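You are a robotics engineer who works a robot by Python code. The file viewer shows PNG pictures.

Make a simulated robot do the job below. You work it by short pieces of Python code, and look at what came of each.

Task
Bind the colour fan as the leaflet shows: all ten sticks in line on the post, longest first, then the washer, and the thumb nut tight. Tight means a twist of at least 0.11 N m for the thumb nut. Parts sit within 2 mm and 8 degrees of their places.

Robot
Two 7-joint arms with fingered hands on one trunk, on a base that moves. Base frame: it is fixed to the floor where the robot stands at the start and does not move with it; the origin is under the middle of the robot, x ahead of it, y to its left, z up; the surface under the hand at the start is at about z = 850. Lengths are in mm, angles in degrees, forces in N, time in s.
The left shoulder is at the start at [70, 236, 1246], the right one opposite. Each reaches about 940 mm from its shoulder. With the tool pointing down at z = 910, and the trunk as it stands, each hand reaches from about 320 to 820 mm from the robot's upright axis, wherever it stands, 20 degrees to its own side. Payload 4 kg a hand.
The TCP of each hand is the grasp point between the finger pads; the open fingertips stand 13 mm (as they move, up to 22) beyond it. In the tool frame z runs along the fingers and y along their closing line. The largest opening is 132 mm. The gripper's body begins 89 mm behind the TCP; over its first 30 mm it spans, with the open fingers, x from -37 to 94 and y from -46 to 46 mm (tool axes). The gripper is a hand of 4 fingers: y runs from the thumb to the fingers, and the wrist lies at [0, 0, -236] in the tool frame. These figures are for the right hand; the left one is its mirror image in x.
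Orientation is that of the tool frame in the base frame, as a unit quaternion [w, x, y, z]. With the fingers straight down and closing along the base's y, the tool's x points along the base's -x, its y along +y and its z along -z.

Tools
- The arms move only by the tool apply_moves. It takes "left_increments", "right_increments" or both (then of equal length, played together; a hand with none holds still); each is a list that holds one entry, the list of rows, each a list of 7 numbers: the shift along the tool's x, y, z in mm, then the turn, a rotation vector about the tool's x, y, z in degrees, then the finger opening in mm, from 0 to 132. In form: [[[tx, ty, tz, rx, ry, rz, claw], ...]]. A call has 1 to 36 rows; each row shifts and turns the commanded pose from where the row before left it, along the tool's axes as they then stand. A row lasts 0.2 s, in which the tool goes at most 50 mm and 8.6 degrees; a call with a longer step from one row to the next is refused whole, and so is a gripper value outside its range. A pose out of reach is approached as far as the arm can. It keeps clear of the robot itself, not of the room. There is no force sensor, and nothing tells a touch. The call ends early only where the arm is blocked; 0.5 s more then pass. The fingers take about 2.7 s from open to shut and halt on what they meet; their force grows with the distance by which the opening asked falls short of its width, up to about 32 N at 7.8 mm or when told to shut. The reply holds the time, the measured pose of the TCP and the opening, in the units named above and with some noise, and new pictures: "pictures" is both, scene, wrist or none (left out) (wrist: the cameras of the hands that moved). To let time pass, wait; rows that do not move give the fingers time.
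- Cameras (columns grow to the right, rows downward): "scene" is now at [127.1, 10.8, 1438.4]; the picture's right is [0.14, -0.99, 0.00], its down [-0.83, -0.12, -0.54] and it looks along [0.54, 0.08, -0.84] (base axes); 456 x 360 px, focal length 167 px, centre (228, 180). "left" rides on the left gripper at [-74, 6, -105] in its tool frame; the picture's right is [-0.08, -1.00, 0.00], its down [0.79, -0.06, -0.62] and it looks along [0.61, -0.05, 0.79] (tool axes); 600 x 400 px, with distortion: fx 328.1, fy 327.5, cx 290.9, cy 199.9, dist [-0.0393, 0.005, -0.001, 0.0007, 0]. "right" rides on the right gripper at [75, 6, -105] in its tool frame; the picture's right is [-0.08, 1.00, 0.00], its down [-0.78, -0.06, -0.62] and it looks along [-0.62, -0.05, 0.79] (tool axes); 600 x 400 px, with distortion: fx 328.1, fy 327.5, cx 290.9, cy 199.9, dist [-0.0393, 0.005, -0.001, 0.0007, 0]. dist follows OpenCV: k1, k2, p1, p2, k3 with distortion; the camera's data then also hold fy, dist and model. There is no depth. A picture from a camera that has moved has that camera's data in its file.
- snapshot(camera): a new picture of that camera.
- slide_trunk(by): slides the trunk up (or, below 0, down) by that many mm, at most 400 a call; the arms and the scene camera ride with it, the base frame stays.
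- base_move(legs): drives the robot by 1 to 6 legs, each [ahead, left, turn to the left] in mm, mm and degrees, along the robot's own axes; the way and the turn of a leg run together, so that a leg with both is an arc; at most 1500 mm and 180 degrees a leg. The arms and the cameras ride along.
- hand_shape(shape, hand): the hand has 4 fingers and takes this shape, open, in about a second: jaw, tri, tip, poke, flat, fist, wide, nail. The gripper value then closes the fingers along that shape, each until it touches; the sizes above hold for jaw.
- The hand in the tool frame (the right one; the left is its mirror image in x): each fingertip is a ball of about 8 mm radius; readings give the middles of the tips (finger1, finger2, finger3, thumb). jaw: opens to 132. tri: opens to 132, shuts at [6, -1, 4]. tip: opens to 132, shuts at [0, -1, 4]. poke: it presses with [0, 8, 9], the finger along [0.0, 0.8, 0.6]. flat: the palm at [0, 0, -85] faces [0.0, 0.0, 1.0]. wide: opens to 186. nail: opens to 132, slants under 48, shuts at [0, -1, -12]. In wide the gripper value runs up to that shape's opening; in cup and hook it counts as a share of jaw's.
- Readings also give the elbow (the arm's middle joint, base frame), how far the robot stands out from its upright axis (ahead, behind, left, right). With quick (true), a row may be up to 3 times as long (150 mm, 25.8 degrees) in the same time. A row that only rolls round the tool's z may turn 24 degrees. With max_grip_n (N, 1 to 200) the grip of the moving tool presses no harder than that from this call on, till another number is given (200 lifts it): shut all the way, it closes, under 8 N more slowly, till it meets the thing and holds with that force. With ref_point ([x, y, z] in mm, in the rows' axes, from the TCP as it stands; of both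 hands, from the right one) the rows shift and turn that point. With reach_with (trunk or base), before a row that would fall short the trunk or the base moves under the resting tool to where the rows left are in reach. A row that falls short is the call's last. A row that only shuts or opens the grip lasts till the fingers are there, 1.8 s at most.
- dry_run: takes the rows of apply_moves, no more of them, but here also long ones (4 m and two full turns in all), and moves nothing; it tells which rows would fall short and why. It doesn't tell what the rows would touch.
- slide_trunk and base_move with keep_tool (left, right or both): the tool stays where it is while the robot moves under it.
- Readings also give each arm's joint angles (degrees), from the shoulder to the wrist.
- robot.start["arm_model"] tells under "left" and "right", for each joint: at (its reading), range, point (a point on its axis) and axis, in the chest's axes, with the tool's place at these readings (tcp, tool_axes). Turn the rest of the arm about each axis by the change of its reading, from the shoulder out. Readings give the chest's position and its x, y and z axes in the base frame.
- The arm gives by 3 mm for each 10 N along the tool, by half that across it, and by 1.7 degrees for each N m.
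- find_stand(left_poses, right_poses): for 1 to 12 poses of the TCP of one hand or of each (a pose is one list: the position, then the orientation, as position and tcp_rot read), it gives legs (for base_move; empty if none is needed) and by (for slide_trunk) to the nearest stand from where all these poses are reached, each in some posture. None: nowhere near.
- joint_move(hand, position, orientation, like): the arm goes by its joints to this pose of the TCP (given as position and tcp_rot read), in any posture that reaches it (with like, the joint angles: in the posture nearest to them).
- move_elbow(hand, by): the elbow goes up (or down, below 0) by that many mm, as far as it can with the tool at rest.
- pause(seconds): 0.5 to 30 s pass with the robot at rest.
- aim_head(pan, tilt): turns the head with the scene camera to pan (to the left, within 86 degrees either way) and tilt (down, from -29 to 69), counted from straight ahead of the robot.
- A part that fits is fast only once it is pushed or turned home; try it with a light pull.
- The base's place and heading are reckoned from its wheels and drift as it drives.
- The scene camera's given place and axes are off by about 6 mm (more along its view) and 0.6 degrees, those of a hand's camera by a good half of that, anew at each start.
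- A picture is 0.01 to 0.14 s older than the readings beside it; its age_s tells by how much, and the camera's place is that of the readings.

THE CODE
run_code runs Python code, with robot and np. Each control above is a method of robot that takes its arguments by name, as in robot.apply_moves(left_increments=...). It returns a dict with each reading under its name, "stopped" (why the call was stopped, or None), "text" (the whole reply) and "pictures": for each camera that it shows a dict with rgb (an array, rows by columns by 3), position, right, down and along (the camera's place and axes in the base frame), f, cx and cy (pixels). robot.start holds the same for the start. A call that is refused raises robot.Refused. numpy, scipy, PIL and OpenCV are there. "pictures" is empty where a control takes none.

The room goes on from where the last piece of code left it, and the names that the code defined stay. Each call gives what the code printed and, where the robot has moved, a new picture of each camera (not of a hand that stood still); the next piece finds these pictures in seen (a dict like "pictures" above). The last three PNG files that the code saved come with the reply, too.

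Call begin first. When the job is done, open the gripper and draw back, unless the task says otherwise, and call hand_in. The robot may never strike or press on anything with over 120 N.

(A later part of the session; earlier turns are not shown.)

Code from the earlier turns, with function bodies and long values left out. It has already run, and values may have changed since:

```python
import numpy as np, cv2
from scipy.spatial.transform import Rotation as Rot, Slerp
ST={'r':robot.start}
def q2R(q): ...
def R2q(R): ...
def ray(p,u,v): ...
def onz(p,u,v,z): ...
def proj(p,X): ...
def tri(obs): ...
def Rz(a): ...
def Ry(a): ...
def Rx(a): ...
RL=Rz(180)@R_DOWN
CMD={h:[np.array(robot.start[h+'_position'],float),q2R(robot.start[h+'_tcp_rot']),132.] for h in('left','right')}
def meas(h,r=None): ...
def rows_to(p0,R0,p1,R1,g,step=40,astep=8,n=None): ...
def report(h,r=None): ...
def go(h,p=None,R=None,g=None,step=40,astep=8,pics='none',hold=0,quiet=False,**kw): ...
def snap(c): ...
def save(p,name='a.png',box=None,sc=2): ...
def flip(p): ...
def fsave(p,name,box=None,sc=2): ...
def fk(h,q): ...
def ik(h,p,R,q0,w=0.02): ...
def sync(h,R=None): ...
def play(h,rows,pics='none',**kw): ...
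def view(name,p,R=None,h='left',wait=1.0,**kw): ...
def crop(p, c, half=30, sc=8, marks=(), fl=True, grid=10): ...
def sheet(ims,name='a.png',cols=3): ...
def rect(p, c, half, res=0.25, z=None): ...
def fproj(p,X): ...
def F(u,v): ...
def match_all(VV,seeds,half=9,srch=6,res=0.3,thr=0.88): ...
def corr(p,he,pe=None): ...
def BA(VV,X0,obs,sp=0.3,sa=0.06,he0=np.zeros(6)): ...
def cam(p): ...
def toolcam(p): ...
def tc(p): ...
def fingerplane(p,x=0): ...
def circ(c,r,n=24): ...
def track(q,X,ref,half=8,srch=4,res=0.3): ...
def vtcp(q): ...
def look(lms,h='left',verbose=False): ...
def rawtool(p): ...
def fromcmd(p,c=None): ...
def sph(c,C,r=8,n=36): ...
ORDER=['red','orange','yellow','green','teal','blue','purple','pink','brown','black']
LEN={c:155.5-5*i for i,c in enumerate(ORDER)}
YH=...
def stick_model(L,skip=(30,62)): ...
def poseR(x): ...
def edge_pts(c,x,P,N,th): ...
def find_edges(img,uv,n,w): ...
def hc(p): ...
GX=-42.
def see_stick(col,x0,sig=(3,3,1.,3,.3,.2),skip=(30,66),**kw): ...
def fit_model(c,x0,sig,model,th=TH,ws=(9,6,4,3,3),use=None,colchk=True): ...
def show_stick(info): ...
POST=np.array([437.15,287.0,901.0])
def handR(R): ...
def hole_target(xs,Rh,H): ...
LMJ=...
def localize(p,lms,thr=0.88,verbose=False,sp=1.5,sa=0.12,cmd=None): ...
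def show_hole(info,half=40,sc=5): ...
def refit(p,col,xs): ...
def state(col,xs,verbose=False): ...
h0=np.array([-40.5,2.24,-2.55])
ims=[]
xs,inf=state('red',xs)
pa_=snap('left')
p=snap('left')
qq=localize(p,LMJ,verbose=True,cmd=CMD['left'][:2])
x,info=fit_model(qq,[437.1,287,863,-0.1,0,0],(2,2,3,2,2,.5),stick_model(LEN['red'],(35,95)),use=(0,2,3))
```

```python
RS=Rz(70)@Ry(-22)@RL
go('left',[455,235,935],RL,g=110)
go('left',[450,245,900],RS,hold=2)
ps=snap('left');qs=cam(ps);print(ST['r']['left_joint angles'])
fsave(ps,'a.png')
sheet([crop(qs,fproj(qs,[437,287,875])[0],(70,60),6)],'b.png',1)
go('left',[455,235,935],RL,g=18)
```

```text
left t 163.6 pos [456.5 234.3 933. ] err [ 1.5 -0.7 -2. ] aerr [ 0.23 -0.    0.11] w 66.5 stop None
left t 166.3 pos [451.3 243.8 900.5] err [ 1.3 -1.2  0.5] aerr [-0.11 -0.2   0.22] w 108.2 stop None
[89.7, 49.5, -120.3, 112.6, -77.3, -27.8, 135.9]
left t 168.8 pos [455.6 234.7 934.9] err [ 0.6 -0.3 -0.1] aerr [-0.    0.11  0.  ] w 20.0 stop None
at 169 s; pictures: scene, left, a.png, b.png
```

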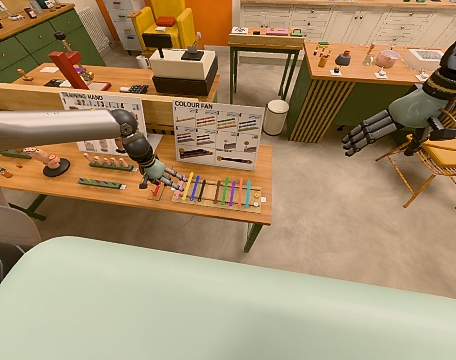

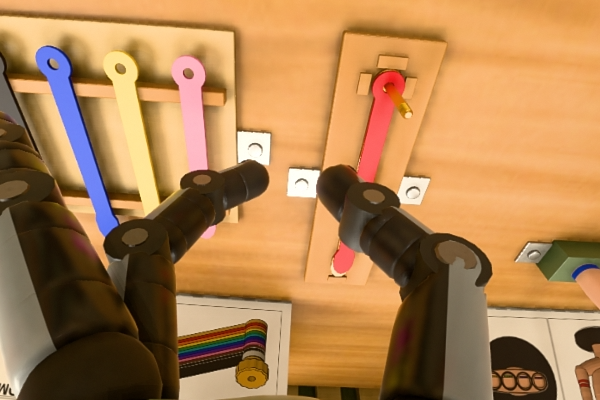

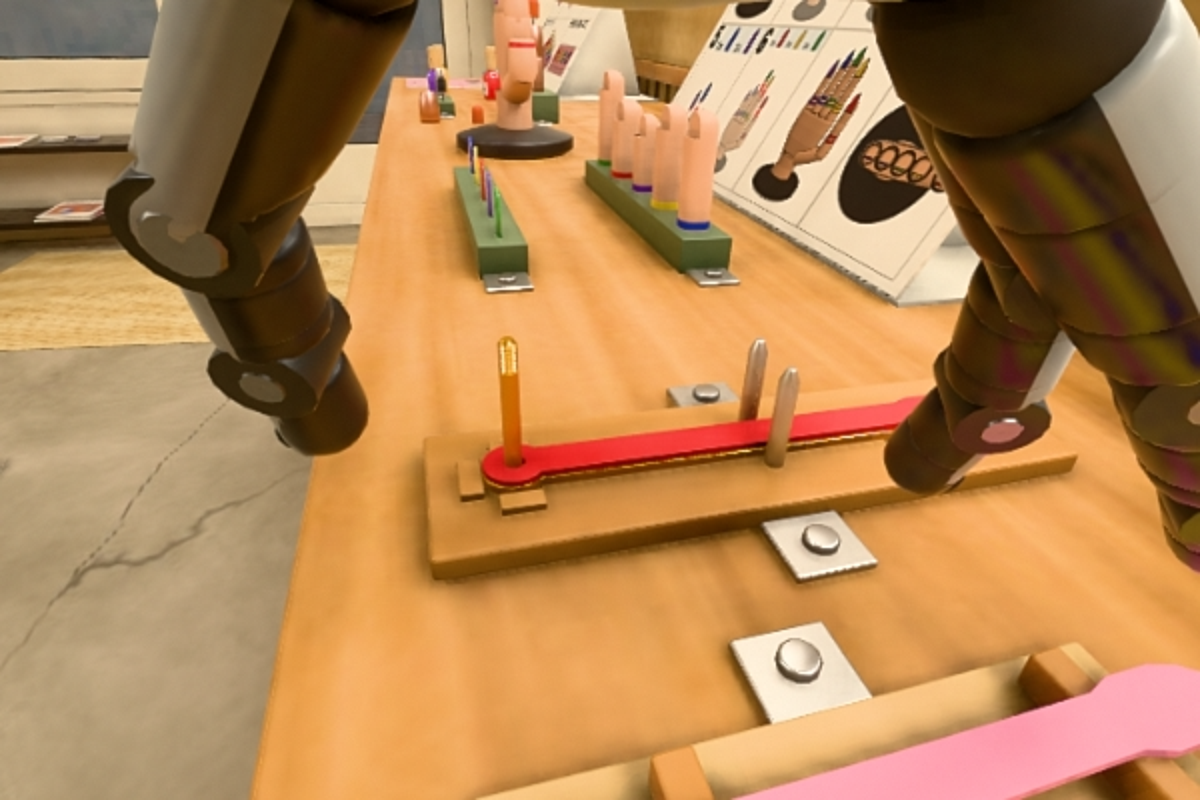

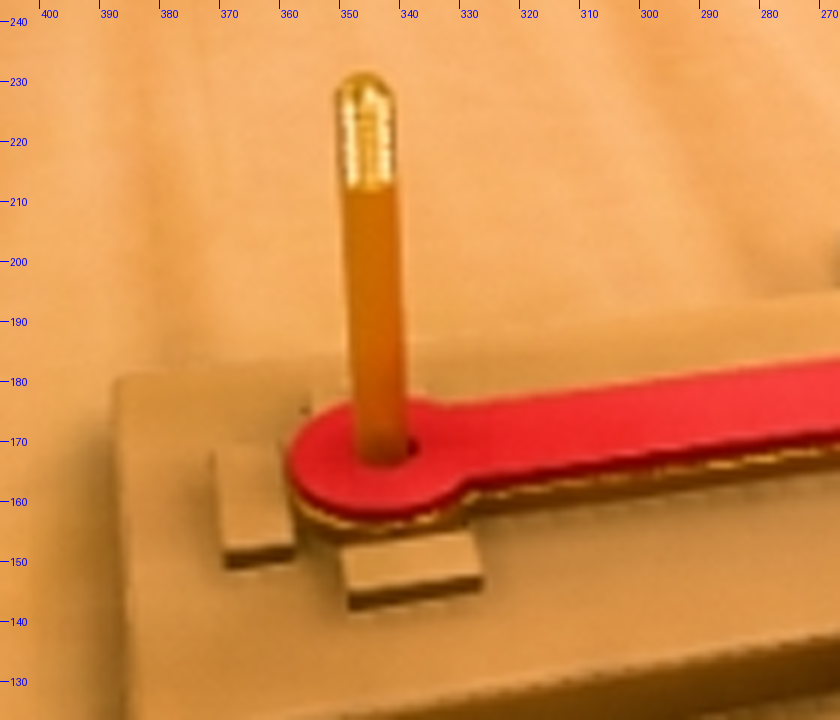

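```python
GZ=-5.3;GY=1.3
def pick(col,y=None):
    y=YH[col] if y is None else y
    go('left',[479,y-1.3,930],RL,g=18,quiet=True)
    go('left',[479,y-1.3,890],RL,step=20,hold=2,quiet=True)
    x=np.array([-42,1.3,-24.2,0,0,0.])
    x,i0=see_stick(col,x,sig=(3,3,1,3,.3,.2),skip=(40,90))
    assert i0['rms']<0.7 and i0['n'][0]>12,'bad fit'
    d=np.array([x[0]-GX,x[1]-GY,-11]);go('left',CMD['left'][0]+d,step=6,hold=2,quiet=True);x[:3]-=d
    x,i1=see_stick(col,x,sig=(3,3,1,3,.3,.2),skip=(34,78))
    assert i1['rms']<0.7 and abs(x[1]-GY)<2 and abs(x[3])<4,'bad fit'
    d=np.array([0.6*(x[0]-GX),0.8*(x[1]-GY),x[2]-GZ]);go('left',CMD['left'][0]+d,step=4,hold=2,quiet=True);x[:3]-=d
    x,i2=see_stick(col,x,sig=(3,3,1,3,.3,.2))
    if abs(x[2]-GZ)>0.9 or abs(x[1]-GY)>1.0:
        d=np.array([0,x[1]-GY,x[2]-GZ]);go('left',CMD['left'][0]+d,step=4,hold=2,quiet=True);x[:3]-=d
        x,i2=see_stick(col,x,sig=(3,3,1,3,.3,.2))
    assert abs(x[2]-GZ)<1.6 and abs(x[1]-GY)<1.6,'off'
    print('  grasp at',CMD['left'][0])
    rows=[[0,0,0,0,0,0,0]]*3+[[0,0,-4,0,0,0,0],[0,0,-8,0,0,0,0],[0,0,-12,0,0,0,0],[0,0,-16,0,0,0,0],[0,0,-20,0,0,0,0]]+[[0,0,0,0,0,0,0]]
    play('left',rows,max_grip_n=10);report('left')
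    x0=x.copy();x0[2]+=1.5;x0[4]=1.5
    p=snap('left');xs,i3=refit(p,col,x0);i3['p']=p;print('  held',xs,'rms %.2f'%i3['rms'],i3['n'])
    sheet([show_stick(i) for i in(i0,i2,i3)],'a.png',3)
    assert 6<ST['r']['left_gripper_width']<12
    return xs
go('left',[465,-36,940],RL,hold=2)
p=snap('left');c=cam(p)
for col in('black','brown','green','purple','orange'):
    x,info=fit_model(c,[437,YH[col],865.8,0,0,0],(3,3,1,3,.2,.2),stick_model(LEN[col],(35,200)),use=(0,1,2));print(col,x,x[1]-YH[col],info['n'])
xs=pick('orange')
```

```text
left t 171.5 pos [465.9 -34.5 938.2] err [ 0.9  1.5 -1.8] aerr [0.11 0.23 0.23] w 18.2 stop None
black [437.83  72.16 862.85  -0.38  -0.01  -0.04] 0.6597219240504728 [26, 18, 18, 0]
brown [436.96  -2.4  866.25   0.28  -0.02  -0.  ] -2.0974501260583605 [25, 18, 18, 0]
green [437.54 -36.69 864.17  -0.11   0.     0.  ] -0.4874047555391172 [26, 18, 18, 0]
purple [438.79 -73.7  859.94   0.13   0.02   0.02] -1.4957497514411813 [26, 18, 18, 0]
orange [ 437.52 -113.07  859.93    1.89    0.03    0.05] -4.77214372205745 [25, 18, 17, 0]
   orange [-41.77  -0.4  -24.76   1.35  -0.67  -0.01] rms 0.24 [26, 18, 36, 5]
   orange [-42.93   0.98 -13.83   1.26  -0.77  -0.02] rms 0.26 [26, 18, 42, 5]
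   orange [-43.01   1.74  -5.72   1.29  -0.66  -0.02] rms 0.25 [26, 18, 46, 5]
  grasp at [ 478.68 -111.55  870.47]
left t 177.7 pos [ 480.5 -111.3  929.1] err [ 1.82  0.25 -1.37] aerr [0.11 0.11 0.11] w 8.2 stop None
  held [-43.09   0.73  -2.58   0.73   2.39   1.23] rms 0.41 [26, 18, 48, 5]
at 178 s; pictures: scene, left, a.png
```

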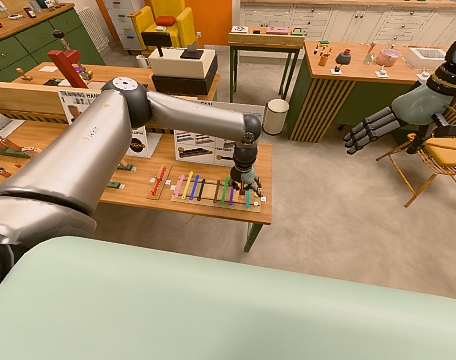

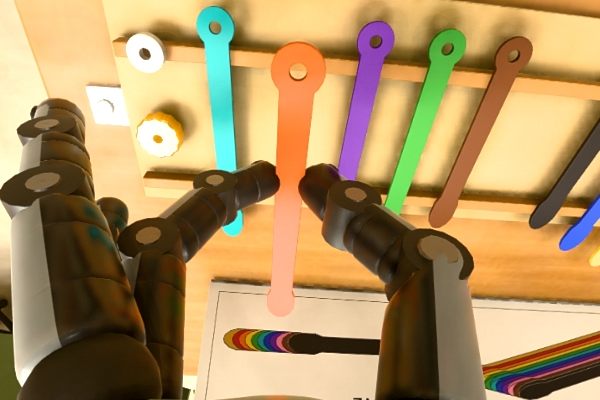

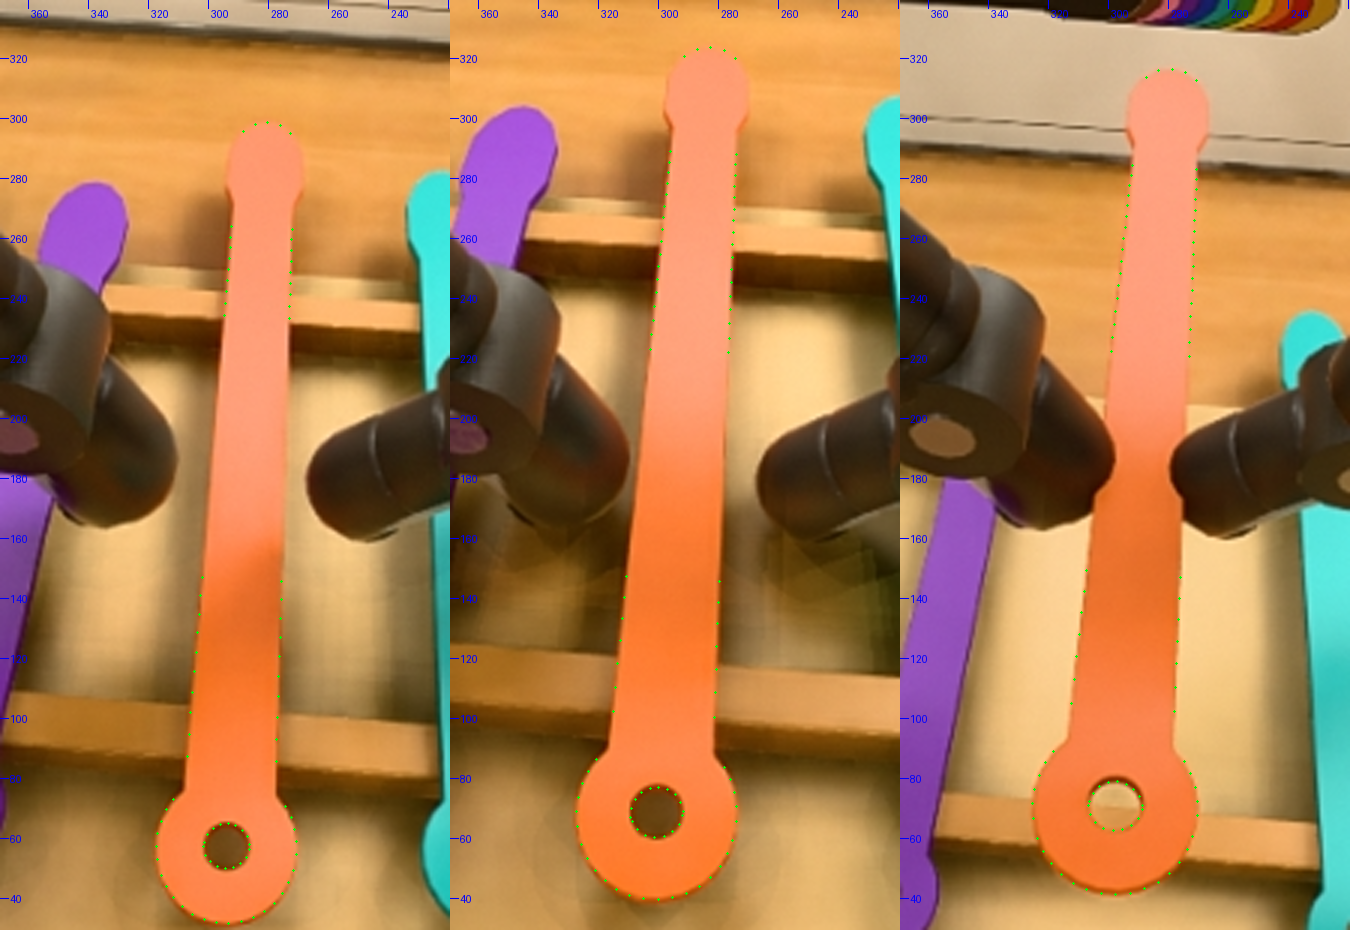

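```python
TS=2.4
def align(col,xs):
    Rl=Rz(-0.14-xs[3])@Ry(-np.clip(xs[4],-4,4))
    tgt=hole_target(xs,Rl,POST+[-0.8,1.0,7.5])
    go('left',[tgt[0],tgt[1],930],Rl@RL,step=35,quiet=True)
    go('left',tgt,step=7,hold=2,quiet=True)
    xs,inf=state(col,xs);ims=[show_hole(inf,40,4)]
    for it in range(6):
        e=POST+[-0.1,0.1,3.9]-inf['H']
        if np.linalg.norm(e[:2])<0.45 and abs(e[2])<1.0: break
        assert np.abs(e).max()<7 and len(inf['q']['used'])>=5
        go('left',CMD['left'][0]+e*[0.9,0.9,1],step=3,hold=2,quiet=True)
        xs,inf=state(col,xs)
    ims.append(show_hole(inf,40,4))
    assert np.linalg.norm((POST-inf['H'])[:2])<0.8
    return xs,inf,ims
def lower(col,xs,inf,ims):
    n=ORDER.index(col);h0=xs[:3].copy();p0=xs[4]
    ztop_pinch=xs[2]+xs[0]*np.sin(np.radians(xs[4]))
    zend=max(861+TS*n+4+TS-ztop_pinch,873.5)
    def corr_xy():
        e=POST+[-0.2,0.1,0]-(inf['t']+inf['Rh']@h0);return np.clip(e[:2],-1,1)*0.8
    go('left',CMD['left'][0]+[*corr_xy(),-(inf['H'][2]-POST[2])-3],step=2,hold=2,quiet=True)
    xs,inf=state(col,xs);ims.append(show_hole(inf,40,4))
    if inf['H'][2]>POST[2]+0.3:
        go('left',CMD['left'][0]+[*corr_xy(),-2],step=2,hold=2,quiet=True)
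        xs,inf=state(col,xs);ims.append(show_hole(inf,40,4))
    if inf['H'][2]>POST[2]+0.3 or np.linalg.norm((POST-inf['H'])[:2])>1.6:
        sheet(ims,'b.png',4);raise RuntimeError('not on the post')
    while inf['t'][2]>zend+0.8:
        dz=-min(6,inf['t'][2]-zend)
        go('left',CMD['left'][0]+[*corr_xy(),dz],step=3,hold=2,quiet=True)
        z0=inf['t'][2];xs,inf=state(col,xs)
        if abs(inf['e'][1])>13 or np.linalg.norm((POST-inf['H'])[:2])>2:
            sheet(ims+[show_hole(inf,40,4)],'b.png',4);raise RuntimeError('tilt')
        if CMD['left'][0][2]<zend-1.5: break
    ims.append(show_hole(inf,40,4));sheet(ims,'b.png',4)
    return xs,inf
def release(col,inf):
    go('left',g=20,hold=2,quiet=True);print(ST['r']['left_fingertips'])
    pa_=snap('left')
    go('left',CMD['left'][0]*[1,1,0]+[0,0,920],step=12,quiet=True)
    go('left',[450,287,930],RL,hold=1,quiet=True)
    p=snap('left')
    sheet([crop(q_,(295,175),(70,160),3,grid=0) for q_ in(inf['p'],pa_,p)],'c.png',3)
xs,inf,ims=align('orange',xs)
xs,inf=lower('orange',xs,inf,ims)
```

```text
in hand [-42.36   0.82  -2.63   0.74   3.22   1.44] | hole-post [1.53 0.13 5.61] ypr [-0.28  0.91  1.22] tcp [480.88 285.57 910.94] lm 12 rms 0.47 5
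  in hand [-42.55   0.8   -1.96   0.82   3.4    1.41] | hole-post [-0.13  0.48  4.72] ypr [-0.19  1.04  1.13] tcp [479.43 285.95 909.44] lm 12 rms 0.46 5
  in hand [-42.05   0.5   -0.11   1.05   6.23   1.7 ] | hole-post [-0.34 -0.12 -0.71] ypr [0.01 3.89 1.42] tcp [478.81 285.65 902.11] lm 12 rms 0.48 5
  in hand [-41.     0.55   3.89   1.04  11.93   2.44] | hole-post [ 0.82 -0.42 -1.69] ypr [-0.04  9.64  2.14] tcp [479.07 285.28 897.07] lm 12 rms 0.33 3
  in hand [-40.52   0.51   6.08   1.05  13.11   3.64] | hole-post [ 0.87 -0.35 -5.75] ypr [ 0.05 10.79  3.38] tcp [478.74 285.45 890.82] lm 11 rms 0.43 5
  in hand [-42.04   0.63   1.53   0.93   7.85   2.84] | hole-post [  0.28  -0.79 -16.75] ypr [-0.1   5.58  2.55] tcp [479.49 284.85 884.4 ] lm 9 rms 0.33 2
  in hand [-41.65   0.52   1.82   0.84   7.01   2.24] | hole-post [  0.42   0.22 -21.17] ypr [-0.15  4.71  2.  ] tcp [479.24 285.99 879.69] lm 8 rms 0.43 5
  in hand [-42.11   0.55  -0.92   0.83   3.99   1.22] | hole-post [  0.23   0.17 -29.18] ypr [-0.17  1.76  1.03] tcp [479.41 285.91 874.39] lm 6 rms 0.40 5
at 190 s; pictures: scene, left, b.png
```

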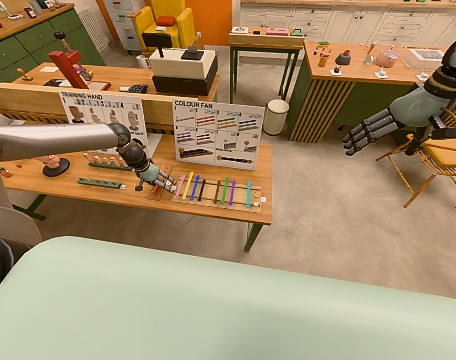

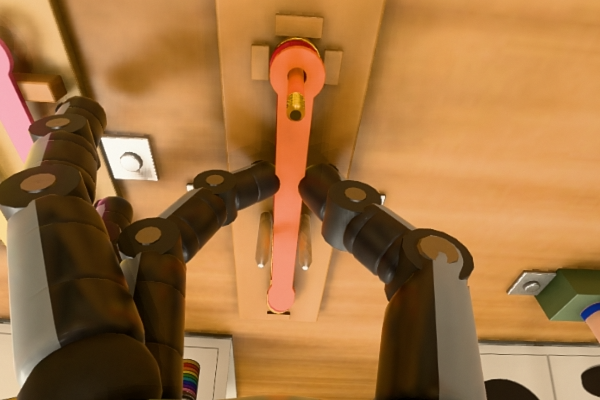

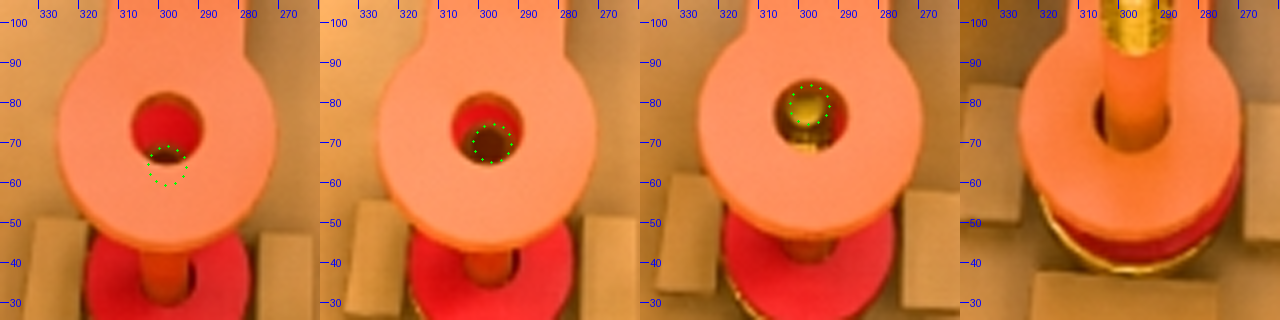

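```python
release('orange',inf)
POST0=POST.copy();POST=POST0+[-0.1,0.25,0]
xs=pick('yellow')
```

```text
[[-22.7, 102.7, -13.1], [-0.6, 18.1, 5.1], [23.2, 99.8, -10.1], [0.0, -18.7, 4.7]]
   yellow [-41.61   1.34 -24.9   -0.23  -0.75   0.  ] rms 0.17 [26, 18, 36, 5]
   yellow [-42.93   2.45 -14.3   -0.26  -0.71   0.01] rms 0.19 [26, 18, 40, 5]
   yellow [-42.26   0.56  -5.68  -0.25  -0.65   0.02] rms 0.18 [26, 18, 46, 5]
  grasp at [478.83 142.96 870.  ]
left t 200.8 pos [480.4 142.6 927.8] err [ 1.57 -0.36 -2.2 ] aerr [0.   0.11 0.11] w 9.7 stop None
  held [-42.08   1.21  -2.96  -0.3    1.18   1.38] rms 0.33 [26, 17, 46, 5]
at 201 s; pictures: scene, left, c.png, a.png
```

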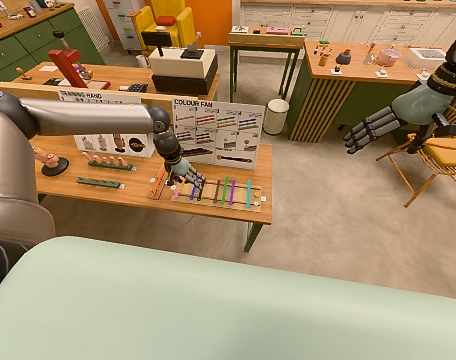

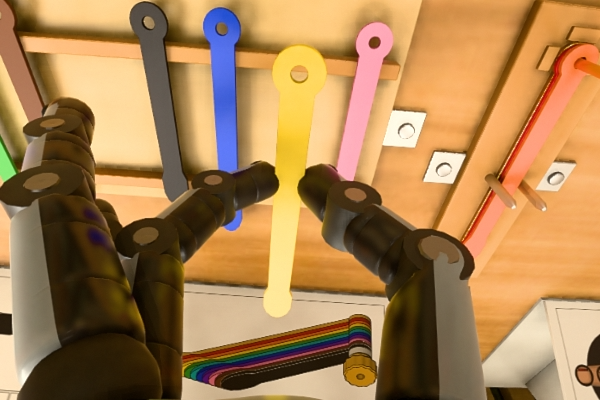

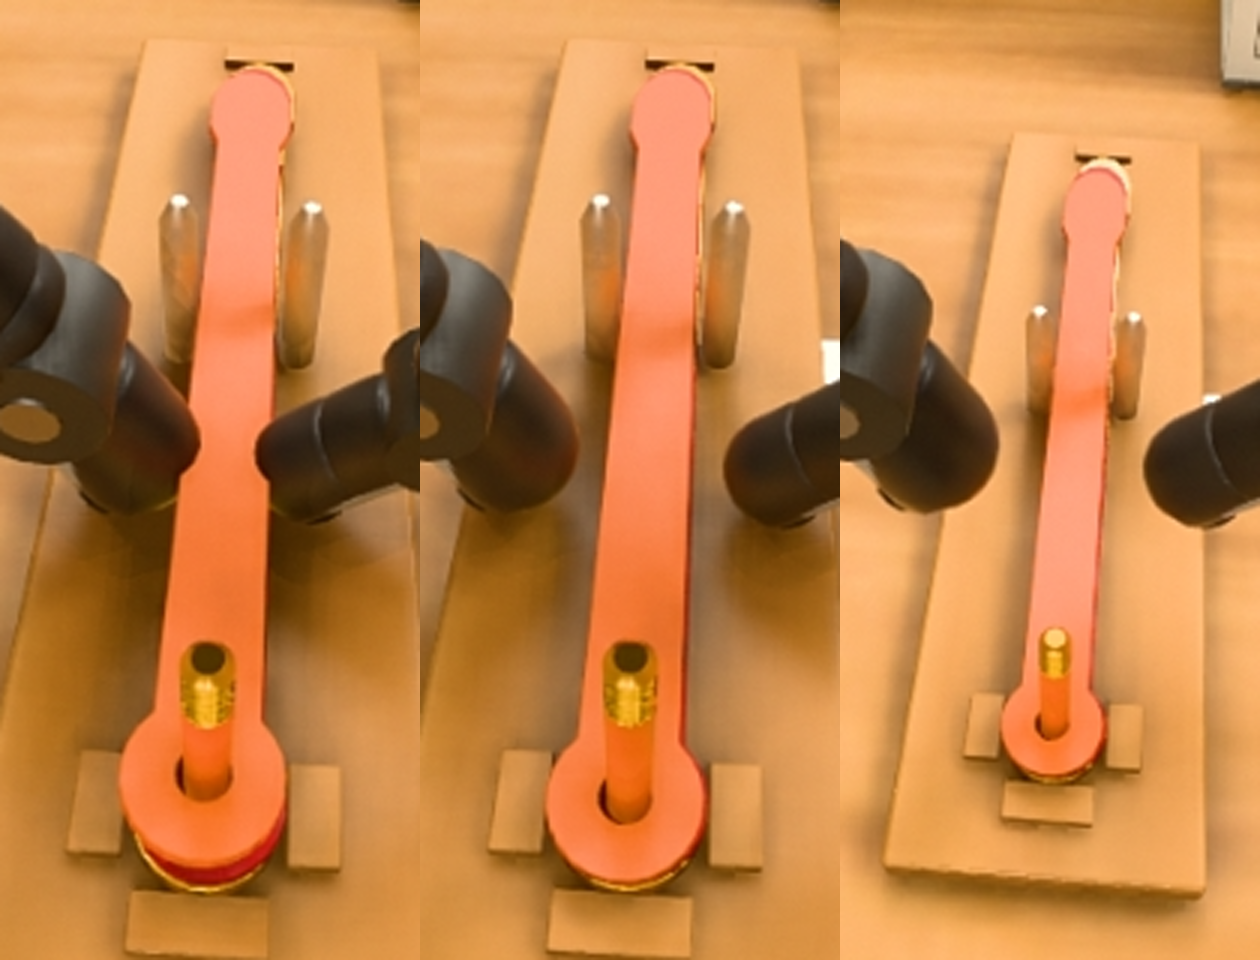

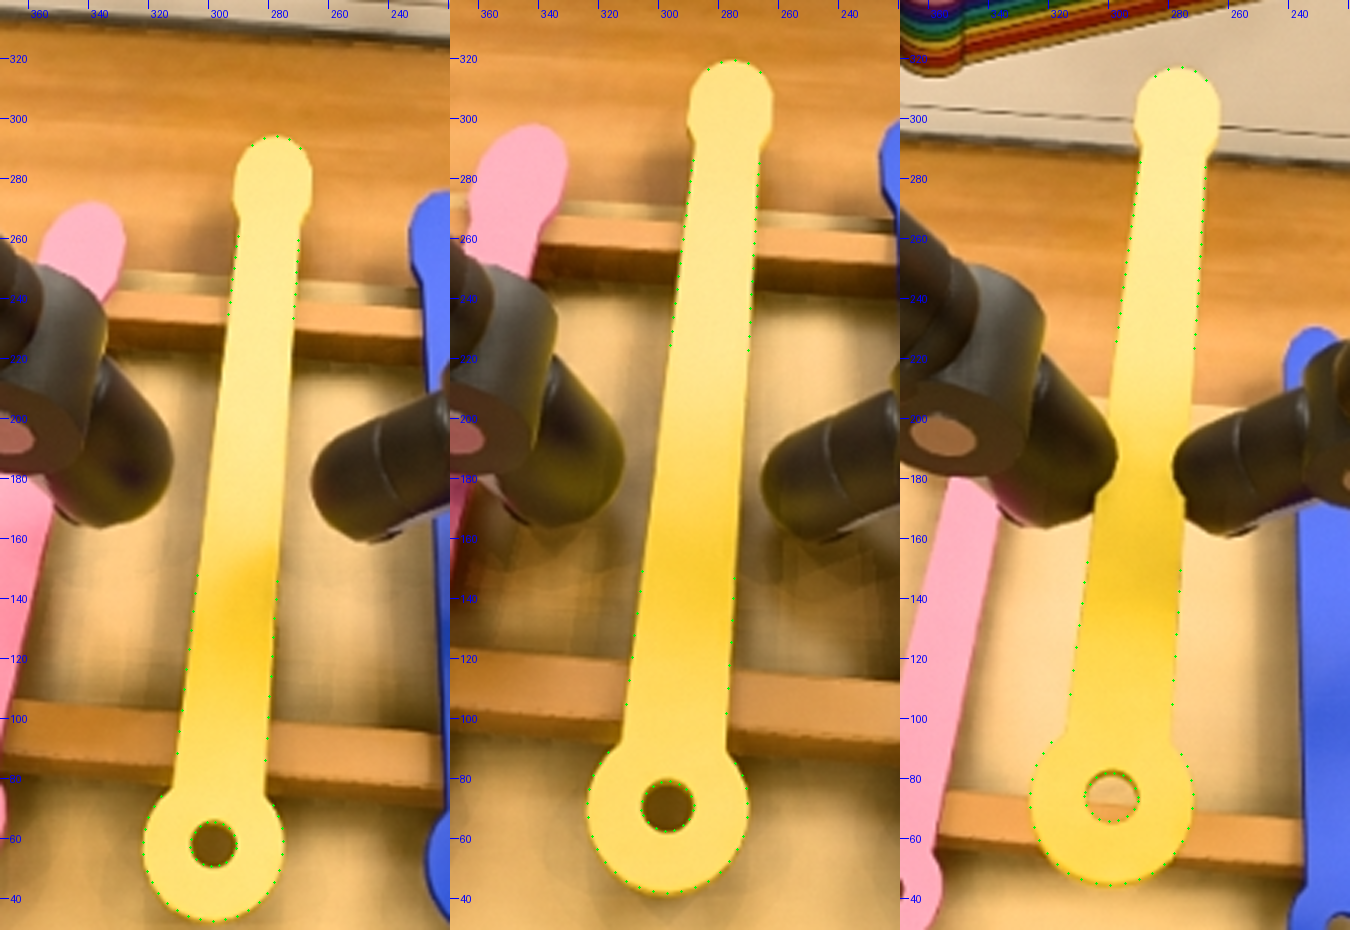

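```python
POST=POST0+[-0.1,0.1,0]
xs,inf,ims=align('yellow',xs)
xs,inf=lower('yellow',xs,inf,ims)
release('yellow',inf)
xs=pick('green')
```

```text
in hand [-41.87   1.14  -3.28  -0.3    1.38   2.18] | hole-post [1.12 0.7  5.77] ypr [0.11 0.23 2.21] tcp [479.97 286.95 910.9 ] lm 9 rms 0.33 5
  in hand [-41.92   1.14  -3.21  -0.28   1.39   2.9 ] | hole-post [ 0.24 -0.36  4.02] ypr [0.11 0.12 2.87] tcp [479.13 285.89 909.17] lm 9 rms 0.34 5
  in hand [-41.93   1.14  -3.21  -0.28   1.4    3.36] | hole-post [-0.78 -0.44  4.07] ypr [0.13 0.15 3.35] tcp [478.12 285.82 909.2 ] lm 9 rms 0.31 5
  in hand [-41.92   1.13  -3.11  -0.3    1.44   3.55] | hole-post [0.34 0.03 4.3 ] ypr [0.12 0.22 3.54] tcp [479.25 286.31 909.3 ] lm 9 rms 0.39 5
  in hand [-41.71   0.72  -0.45   0.23   4.56   3.47] | hole-post [ 0.59  0.54 -0.8 ] ypr [0.63 3.42 3.43] tcp [479.34 287.22 901.48] lm 11 rms 0.37 5
  in hand [-41.08   1.13   1.72  -0.26   7.54   3.37] | hole-post [ 0.35 -0.26 -4.5 ] ypr [0.12 6.36 3.31] tcp [478.52 285.98 895.62] lm 10 rms 0.44 5
  in hand [-40.74   1.24   4.46  -0.54  10.03   3.16] | hole-post [ 0.64  0.14 -6.69] ypr [-0.09  8.89  3.16] tcp [478.52 286.32 890.67] lm 10 rms 0.35 2
  in hand [-41.23   1.15   2.83  -0.4    8.21   3.07] | hole-post [  0.33   0.07 -15.43] ypr [0.01 7.1  3.05] tcp [478.67 286.32 883.54] lm 8 rms 0.41 5
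  in hand [-41.83   1.16   0.04  -0.44   4.86   2.85] | hole-post [  0.36   0.05 -23.76] ypr [-0.05  3.85  2.89] tcp [479.24 286.27 877.94] lm 6 rms 0.42 5
  in hand [-41.55   1.19  -0.05  -0.43   4.54   2.53] | hole-post [  0.07   0.08 -24.63] ypr [-0.01  3.41  2.58] tcp [478.66 286.29 877.24] lm 7 rms 0.42 5
  in hand [-41.25   1.16  -0.26  -0.4    4.     2.64] | hole-post [  0.1    0.14 -25.59] ypr [-0.08  2.82  2.7 ] tcp [478.39 286.31 876.53] lm 5 rms 0.40 5
[[-22.4, 101.4, -11.7], [0.0, 16.0, 4.9], [24.0, 100.9, -11.1], [0.0, -19.4, 2.8]]
   green [-43.35   2.9  -25.94  -0.05  -0.27  -0.01] rms 0.35 [26, 18, 32, 5]
   green [-41.44   0.91 -15.26  -0.07  -0.47  -0.01] rms 0.38 [26, 18, 36, 5]
   green [-41.91   1.03  -5.53  -0.14  -0.53  -0.01] rms 0.40 [26, 18, 42, 5]
  grasp at [477.98 -36.22 869.04]
left t 225.6 pos [479.1 -36.3 929.5] err [ 1.12 -0.08  0.46] aerr [0.   0.11 0.  ] w 7.0 stop None
  held [-42.16   0.7   -4.12   0.09   0.7    1.95] rms 0.18 [26, 17, 42, 5]
at 226 s; pictures: scene, left, b.png, c.png, a.png
```

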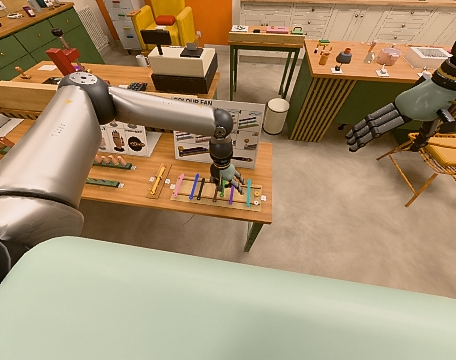

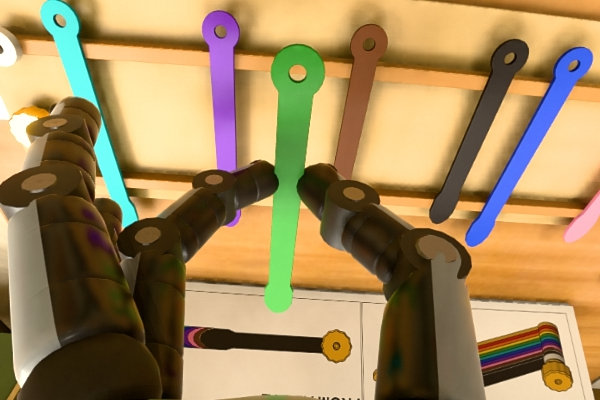

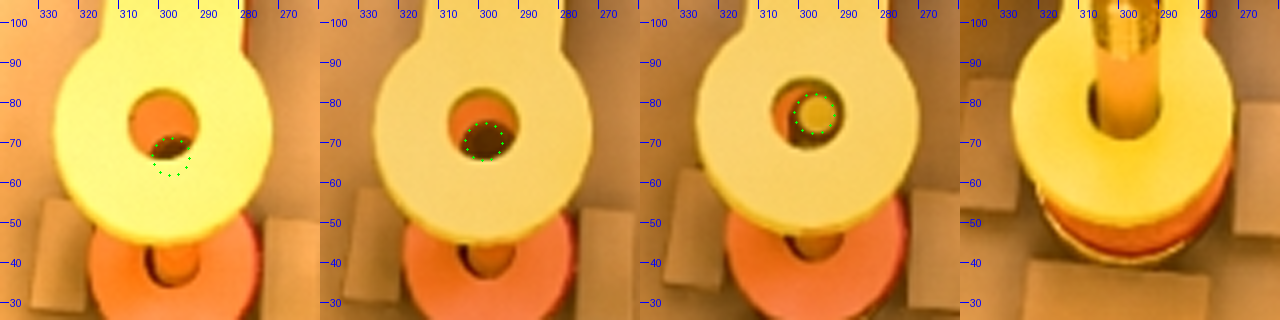

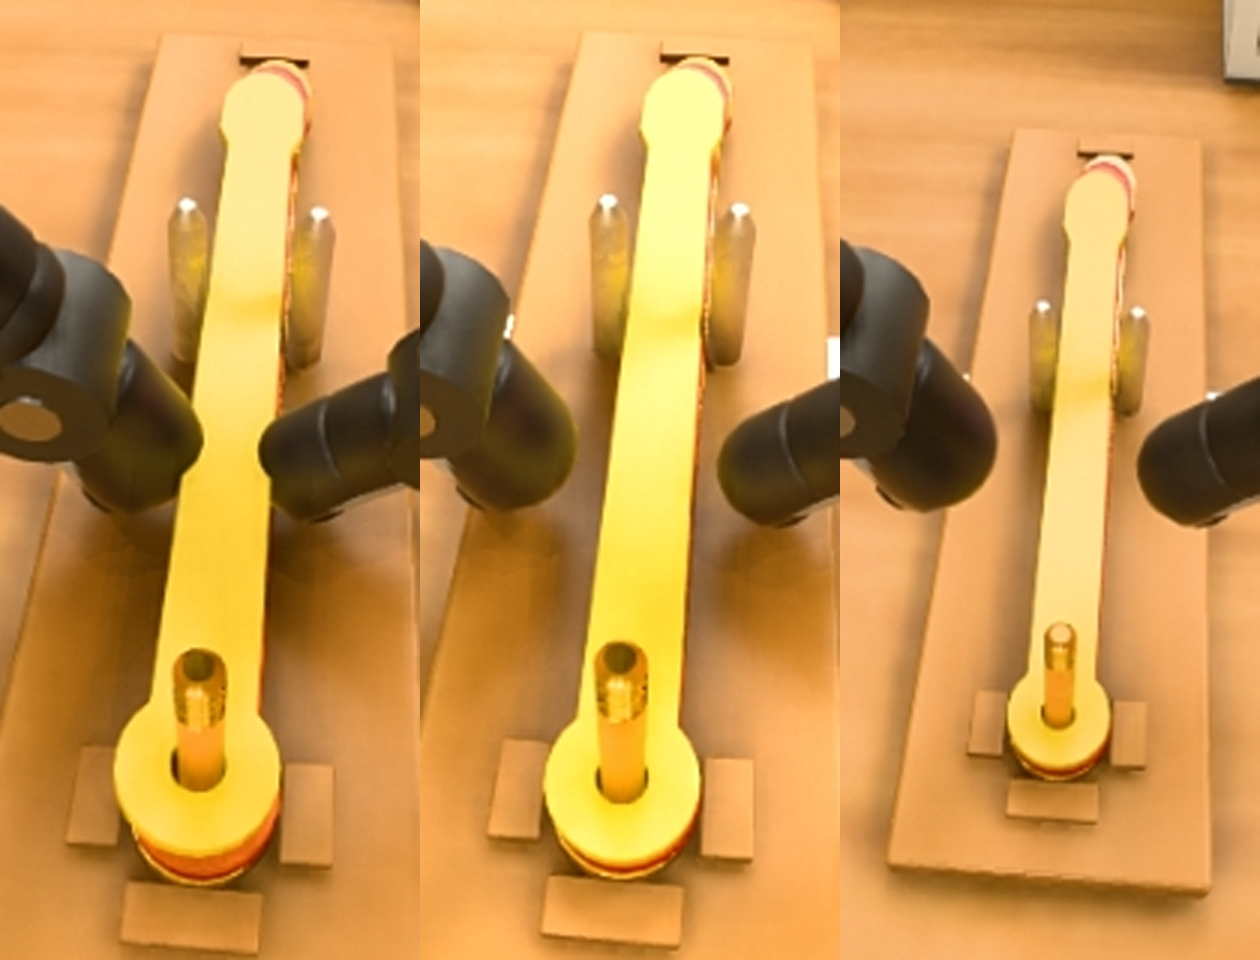

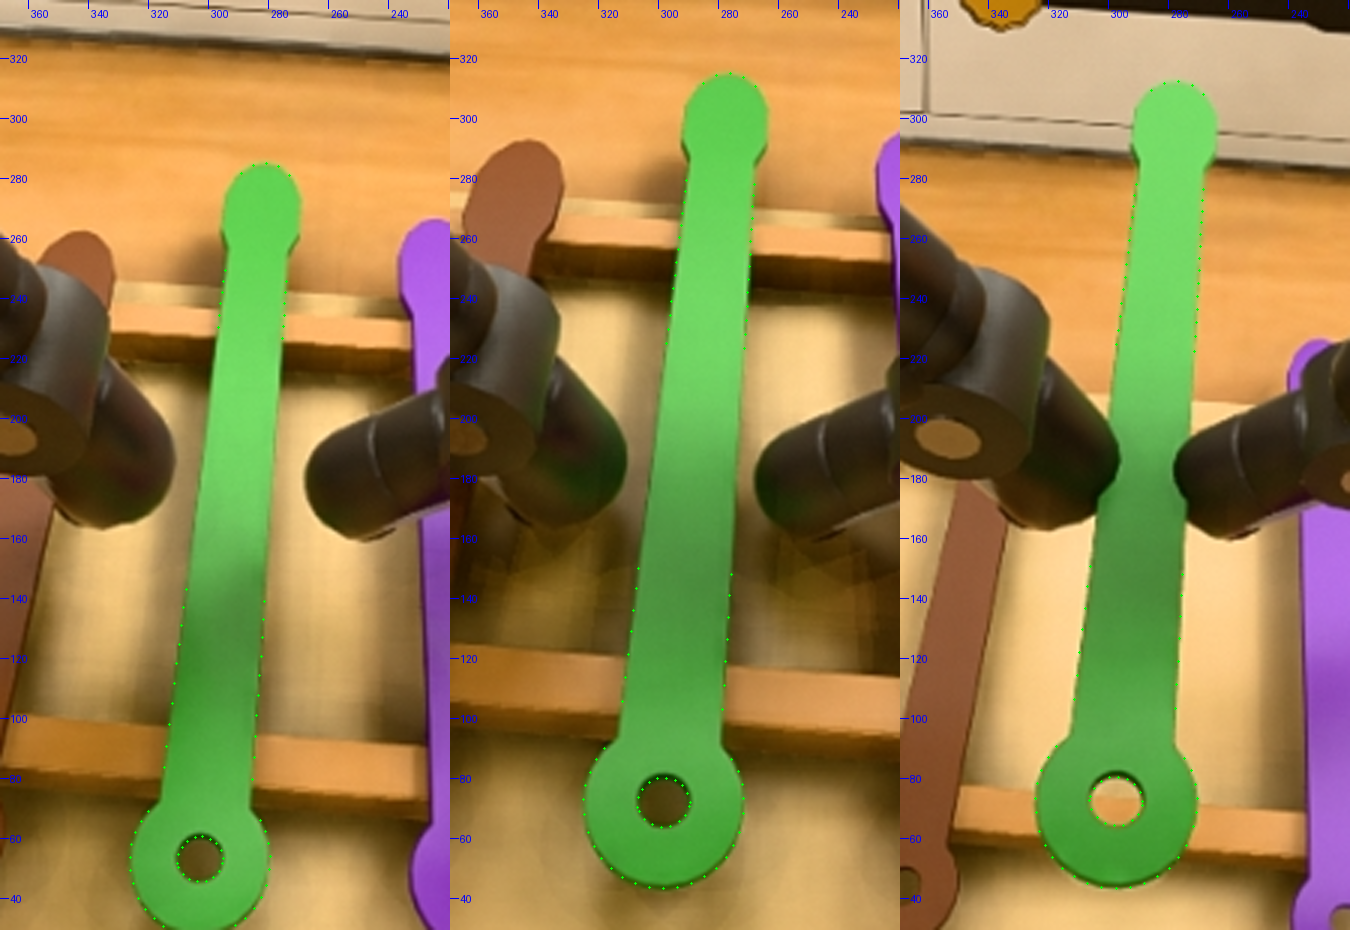

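```python
POST=POST0+[-0.1,-0.15,0];YAWT=-0.35
def align(col,xs):
    Rl=Rz(YAWT-xs[3])@Ry(-np.clip(xs[4],-4,4))
    tgt=hole_target(xs,Rl,POST+[-1.4,0.9,8.5])
    go('left',[tgt[0],tgt[1],930],Rl@RL,step=35,quiet=True)
    go('left',tgt,step=7,hold=2,quiet=True)
    xs,inf=state(col,xs);ims=[show_hole(inf,40,4)]
    for it in range(6):
        e=POST+[-0.1,0.1,3.9]-inf['H']
        if np.linalg.norm(e[:2])<0.45 and abs(e[2])<1.0: break
        assert np.abs(e).max()<7 and len(inf['q']['used'])>=5
        go('left',CMD['left'][0]+e*[0.8,0.8,1],step=3,hold=2,quiet=True)
        xs,inf=state(col,xs)
    ims.append(show_hole(inf,40,4))
    assert np.linalg.norm((POST-inf['H'])[:2])<0.8
    return xs,inf,ims
def lower(col,xs,inf,ims):
    n=ORDER.index(col);h0=xs[:3].copy();p0=xs[4]
    zend=861+TS*n+11.3
    def corr_xy():
        e=POST+[-0.2,0.1,0]-(inf['t']+inf['Rh']@h0);return np.clip(e[:2],-1,1)*0.7
    go('left',CMD['left'][0]+[*corr_xy(),-(inf['H'][2]-POST[2])-3],step=2,hold=2,quiet=True)
    xs,inf=state(col,xs);ims.append(show_hole(inf,40,4))
    if inf['H'][2]>POST[2]+0.3:
        go('left',CMD['left'][0]+[*corr_xy(),-2],step=2,hold=2,quiet=True)
        xs,inf=state(col,xs);ims.append(show_hole(inf,40,4))
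    if inf['H'][2]>POST[2]+0.3 or np.linalg.norm((POST-inf['H'])[:2])>1.6:
        sheet(ims,'b.png',4);raise RuntimeError('not on the post')
    while inf['t'][2]>zend+1.0:
        dz=-min(6,inf['t'][2]-zend)
        go('left',CMD['left'][0]+[*corr_xy(),dz],step=3,hold=2,quiet=True)
        z0=inf['t'][2];xs,inf=state(col,xs)
        if abs(inf['e'][1])>13 or np.linalg.norm((POST-inf['H'])[:2])>2:
            sheet(ims+[show_hole(inf,40,4)],'b.png',4);raise RuntimeError('tilt')
        if CMD['left'][0][2]<zend-1.0: break
    ims.append(show_hole(inf,40,4));sheet(ims,'b.png',4)
    return xs,inf
xs,inf,ims=align('green',xs)
xs,inf=lower('green',xs,inf,ims)
release('green',inf)
xs=pick('teal')
```

```text
in hand [-41.95   0.71  -3.64   0.1    1.26   2.51] | hole-post [ 1.05 -0.52  8.32] ypr [-0.03  0.59  2.78] tcp [480.01 285.5  913.44] lm 9 rms 0.23 5
  in hand [-41.91   0.7   -3.84   0.1    1.18   2.75] | hole-post [ 0.41 -0.28  4.06] ypr [-0.06  0.46  2.94] tcp [479.32 285.74 909.42] lm 9 rms 0.25 5
  in hand [-41.98   0.68  -3.69   0.11   1.22   2.81] | hole-post [-0.7  -0.3   4.23] ypr [-0.04  0.53  2.99] tcp [478.28 285.74 909.43] lm 9 rms 0.31 5
  in hand [-41.94   0.68  -3.83   0.11   1.19   3.01] | hole-post [-0.34 -1.05  3.22] ypr [-0.05  0.47  3.19] tcp [478.6  285.   908.57] lm 9 rms 0.26 5
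  in hand [-41.93   0.69  -3.77   0.13   1.21   2.85] | hole-post [-0.43  0.09  4.23] ypr [0.02 0.47 3.07] tcp [478.5  286.15 909.54] lm 9 rms 0.25 5
  in hand [-41.59   0.46  -1.47   0.45   4.61   2.75] | hole-post [ 0.18  0.72 -1.35] ypr [0.34 4.02 2.99] tcp [478.8  287.   901.54] lm 9 rms 0.34 5
  in hand [-41.8    0.9   -2.99  -0.16   2.48   2.56] | hole-post [ 0.12 -0.62 -8.2 ] ypr [-0.31  1.73  2.76] tcp [478.93 285.2  896.33] lm 9 rms 0.18 5
  in hand [-40.55   0.44   2.28   0.44   9.68   2.85] | hole-post [ 0.6   0.07 -9.34] ypr [0.33 9.06 3.07] tcp [478.23 286.39 889.82] lm 7 rms 0.29 5
  in hand [-41.39   0.42  -0.33   0.31   5.99   3.35] | hole-post [  0.38  -0.41 -17.2 ] ypr [0.21 5.33 3.66] tcp [478.81 285.93 884.6 ] lm 7 rms 0.34 5
  in hand [-41.39   0.47  -1.96   0.2    3.48   4.01] | hole-post [  0.04  -0.37 -24.32] ypr [0.1  2.9  4.22] tcp [478.46 285.92 879.06] lm 7 rms 0.40 5
[[-23.0, 98.8, -8.5], [-0.1, 18.1, 5.5], [22.7, 98.7, -8.5], [0.4, -19.5, 4.4]]
   teal [-40.63  -2.84 -25.66   2.04  -0.41  -0.  ] rms 0.20 [26, 18, 28, 5]
   teal [-43.06   2.17 -14.25   1.98  -0.58  -0.  ] rms 0.21 [26, 18, 32, 5]
   teal [-42.43   1.22  -6.67   1.98  -0.53  -0.  ] rms 0.24 [26, 18, 38, 5]
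   teal [-42.34   1.23  -5.64   1.95  -0.52   0.  ] rms 0.25 [26, 18, 38, 5]
  grasp at [ 479.74 -149.13  868.67]
left t 252.0 pos [ 481.3 -150.6  928.1] err [ 1.56 -1.47 -0.57] aerr [ 0.    0.   -0.11] w 9.5 stop None
  held [-42.51   0.23  -3.32   0.98   1.47   1.98] rms 0.17 [26, 15, 38, 5]
at 252 s; pictures: scene, left, b.png, c.png, a.png
```

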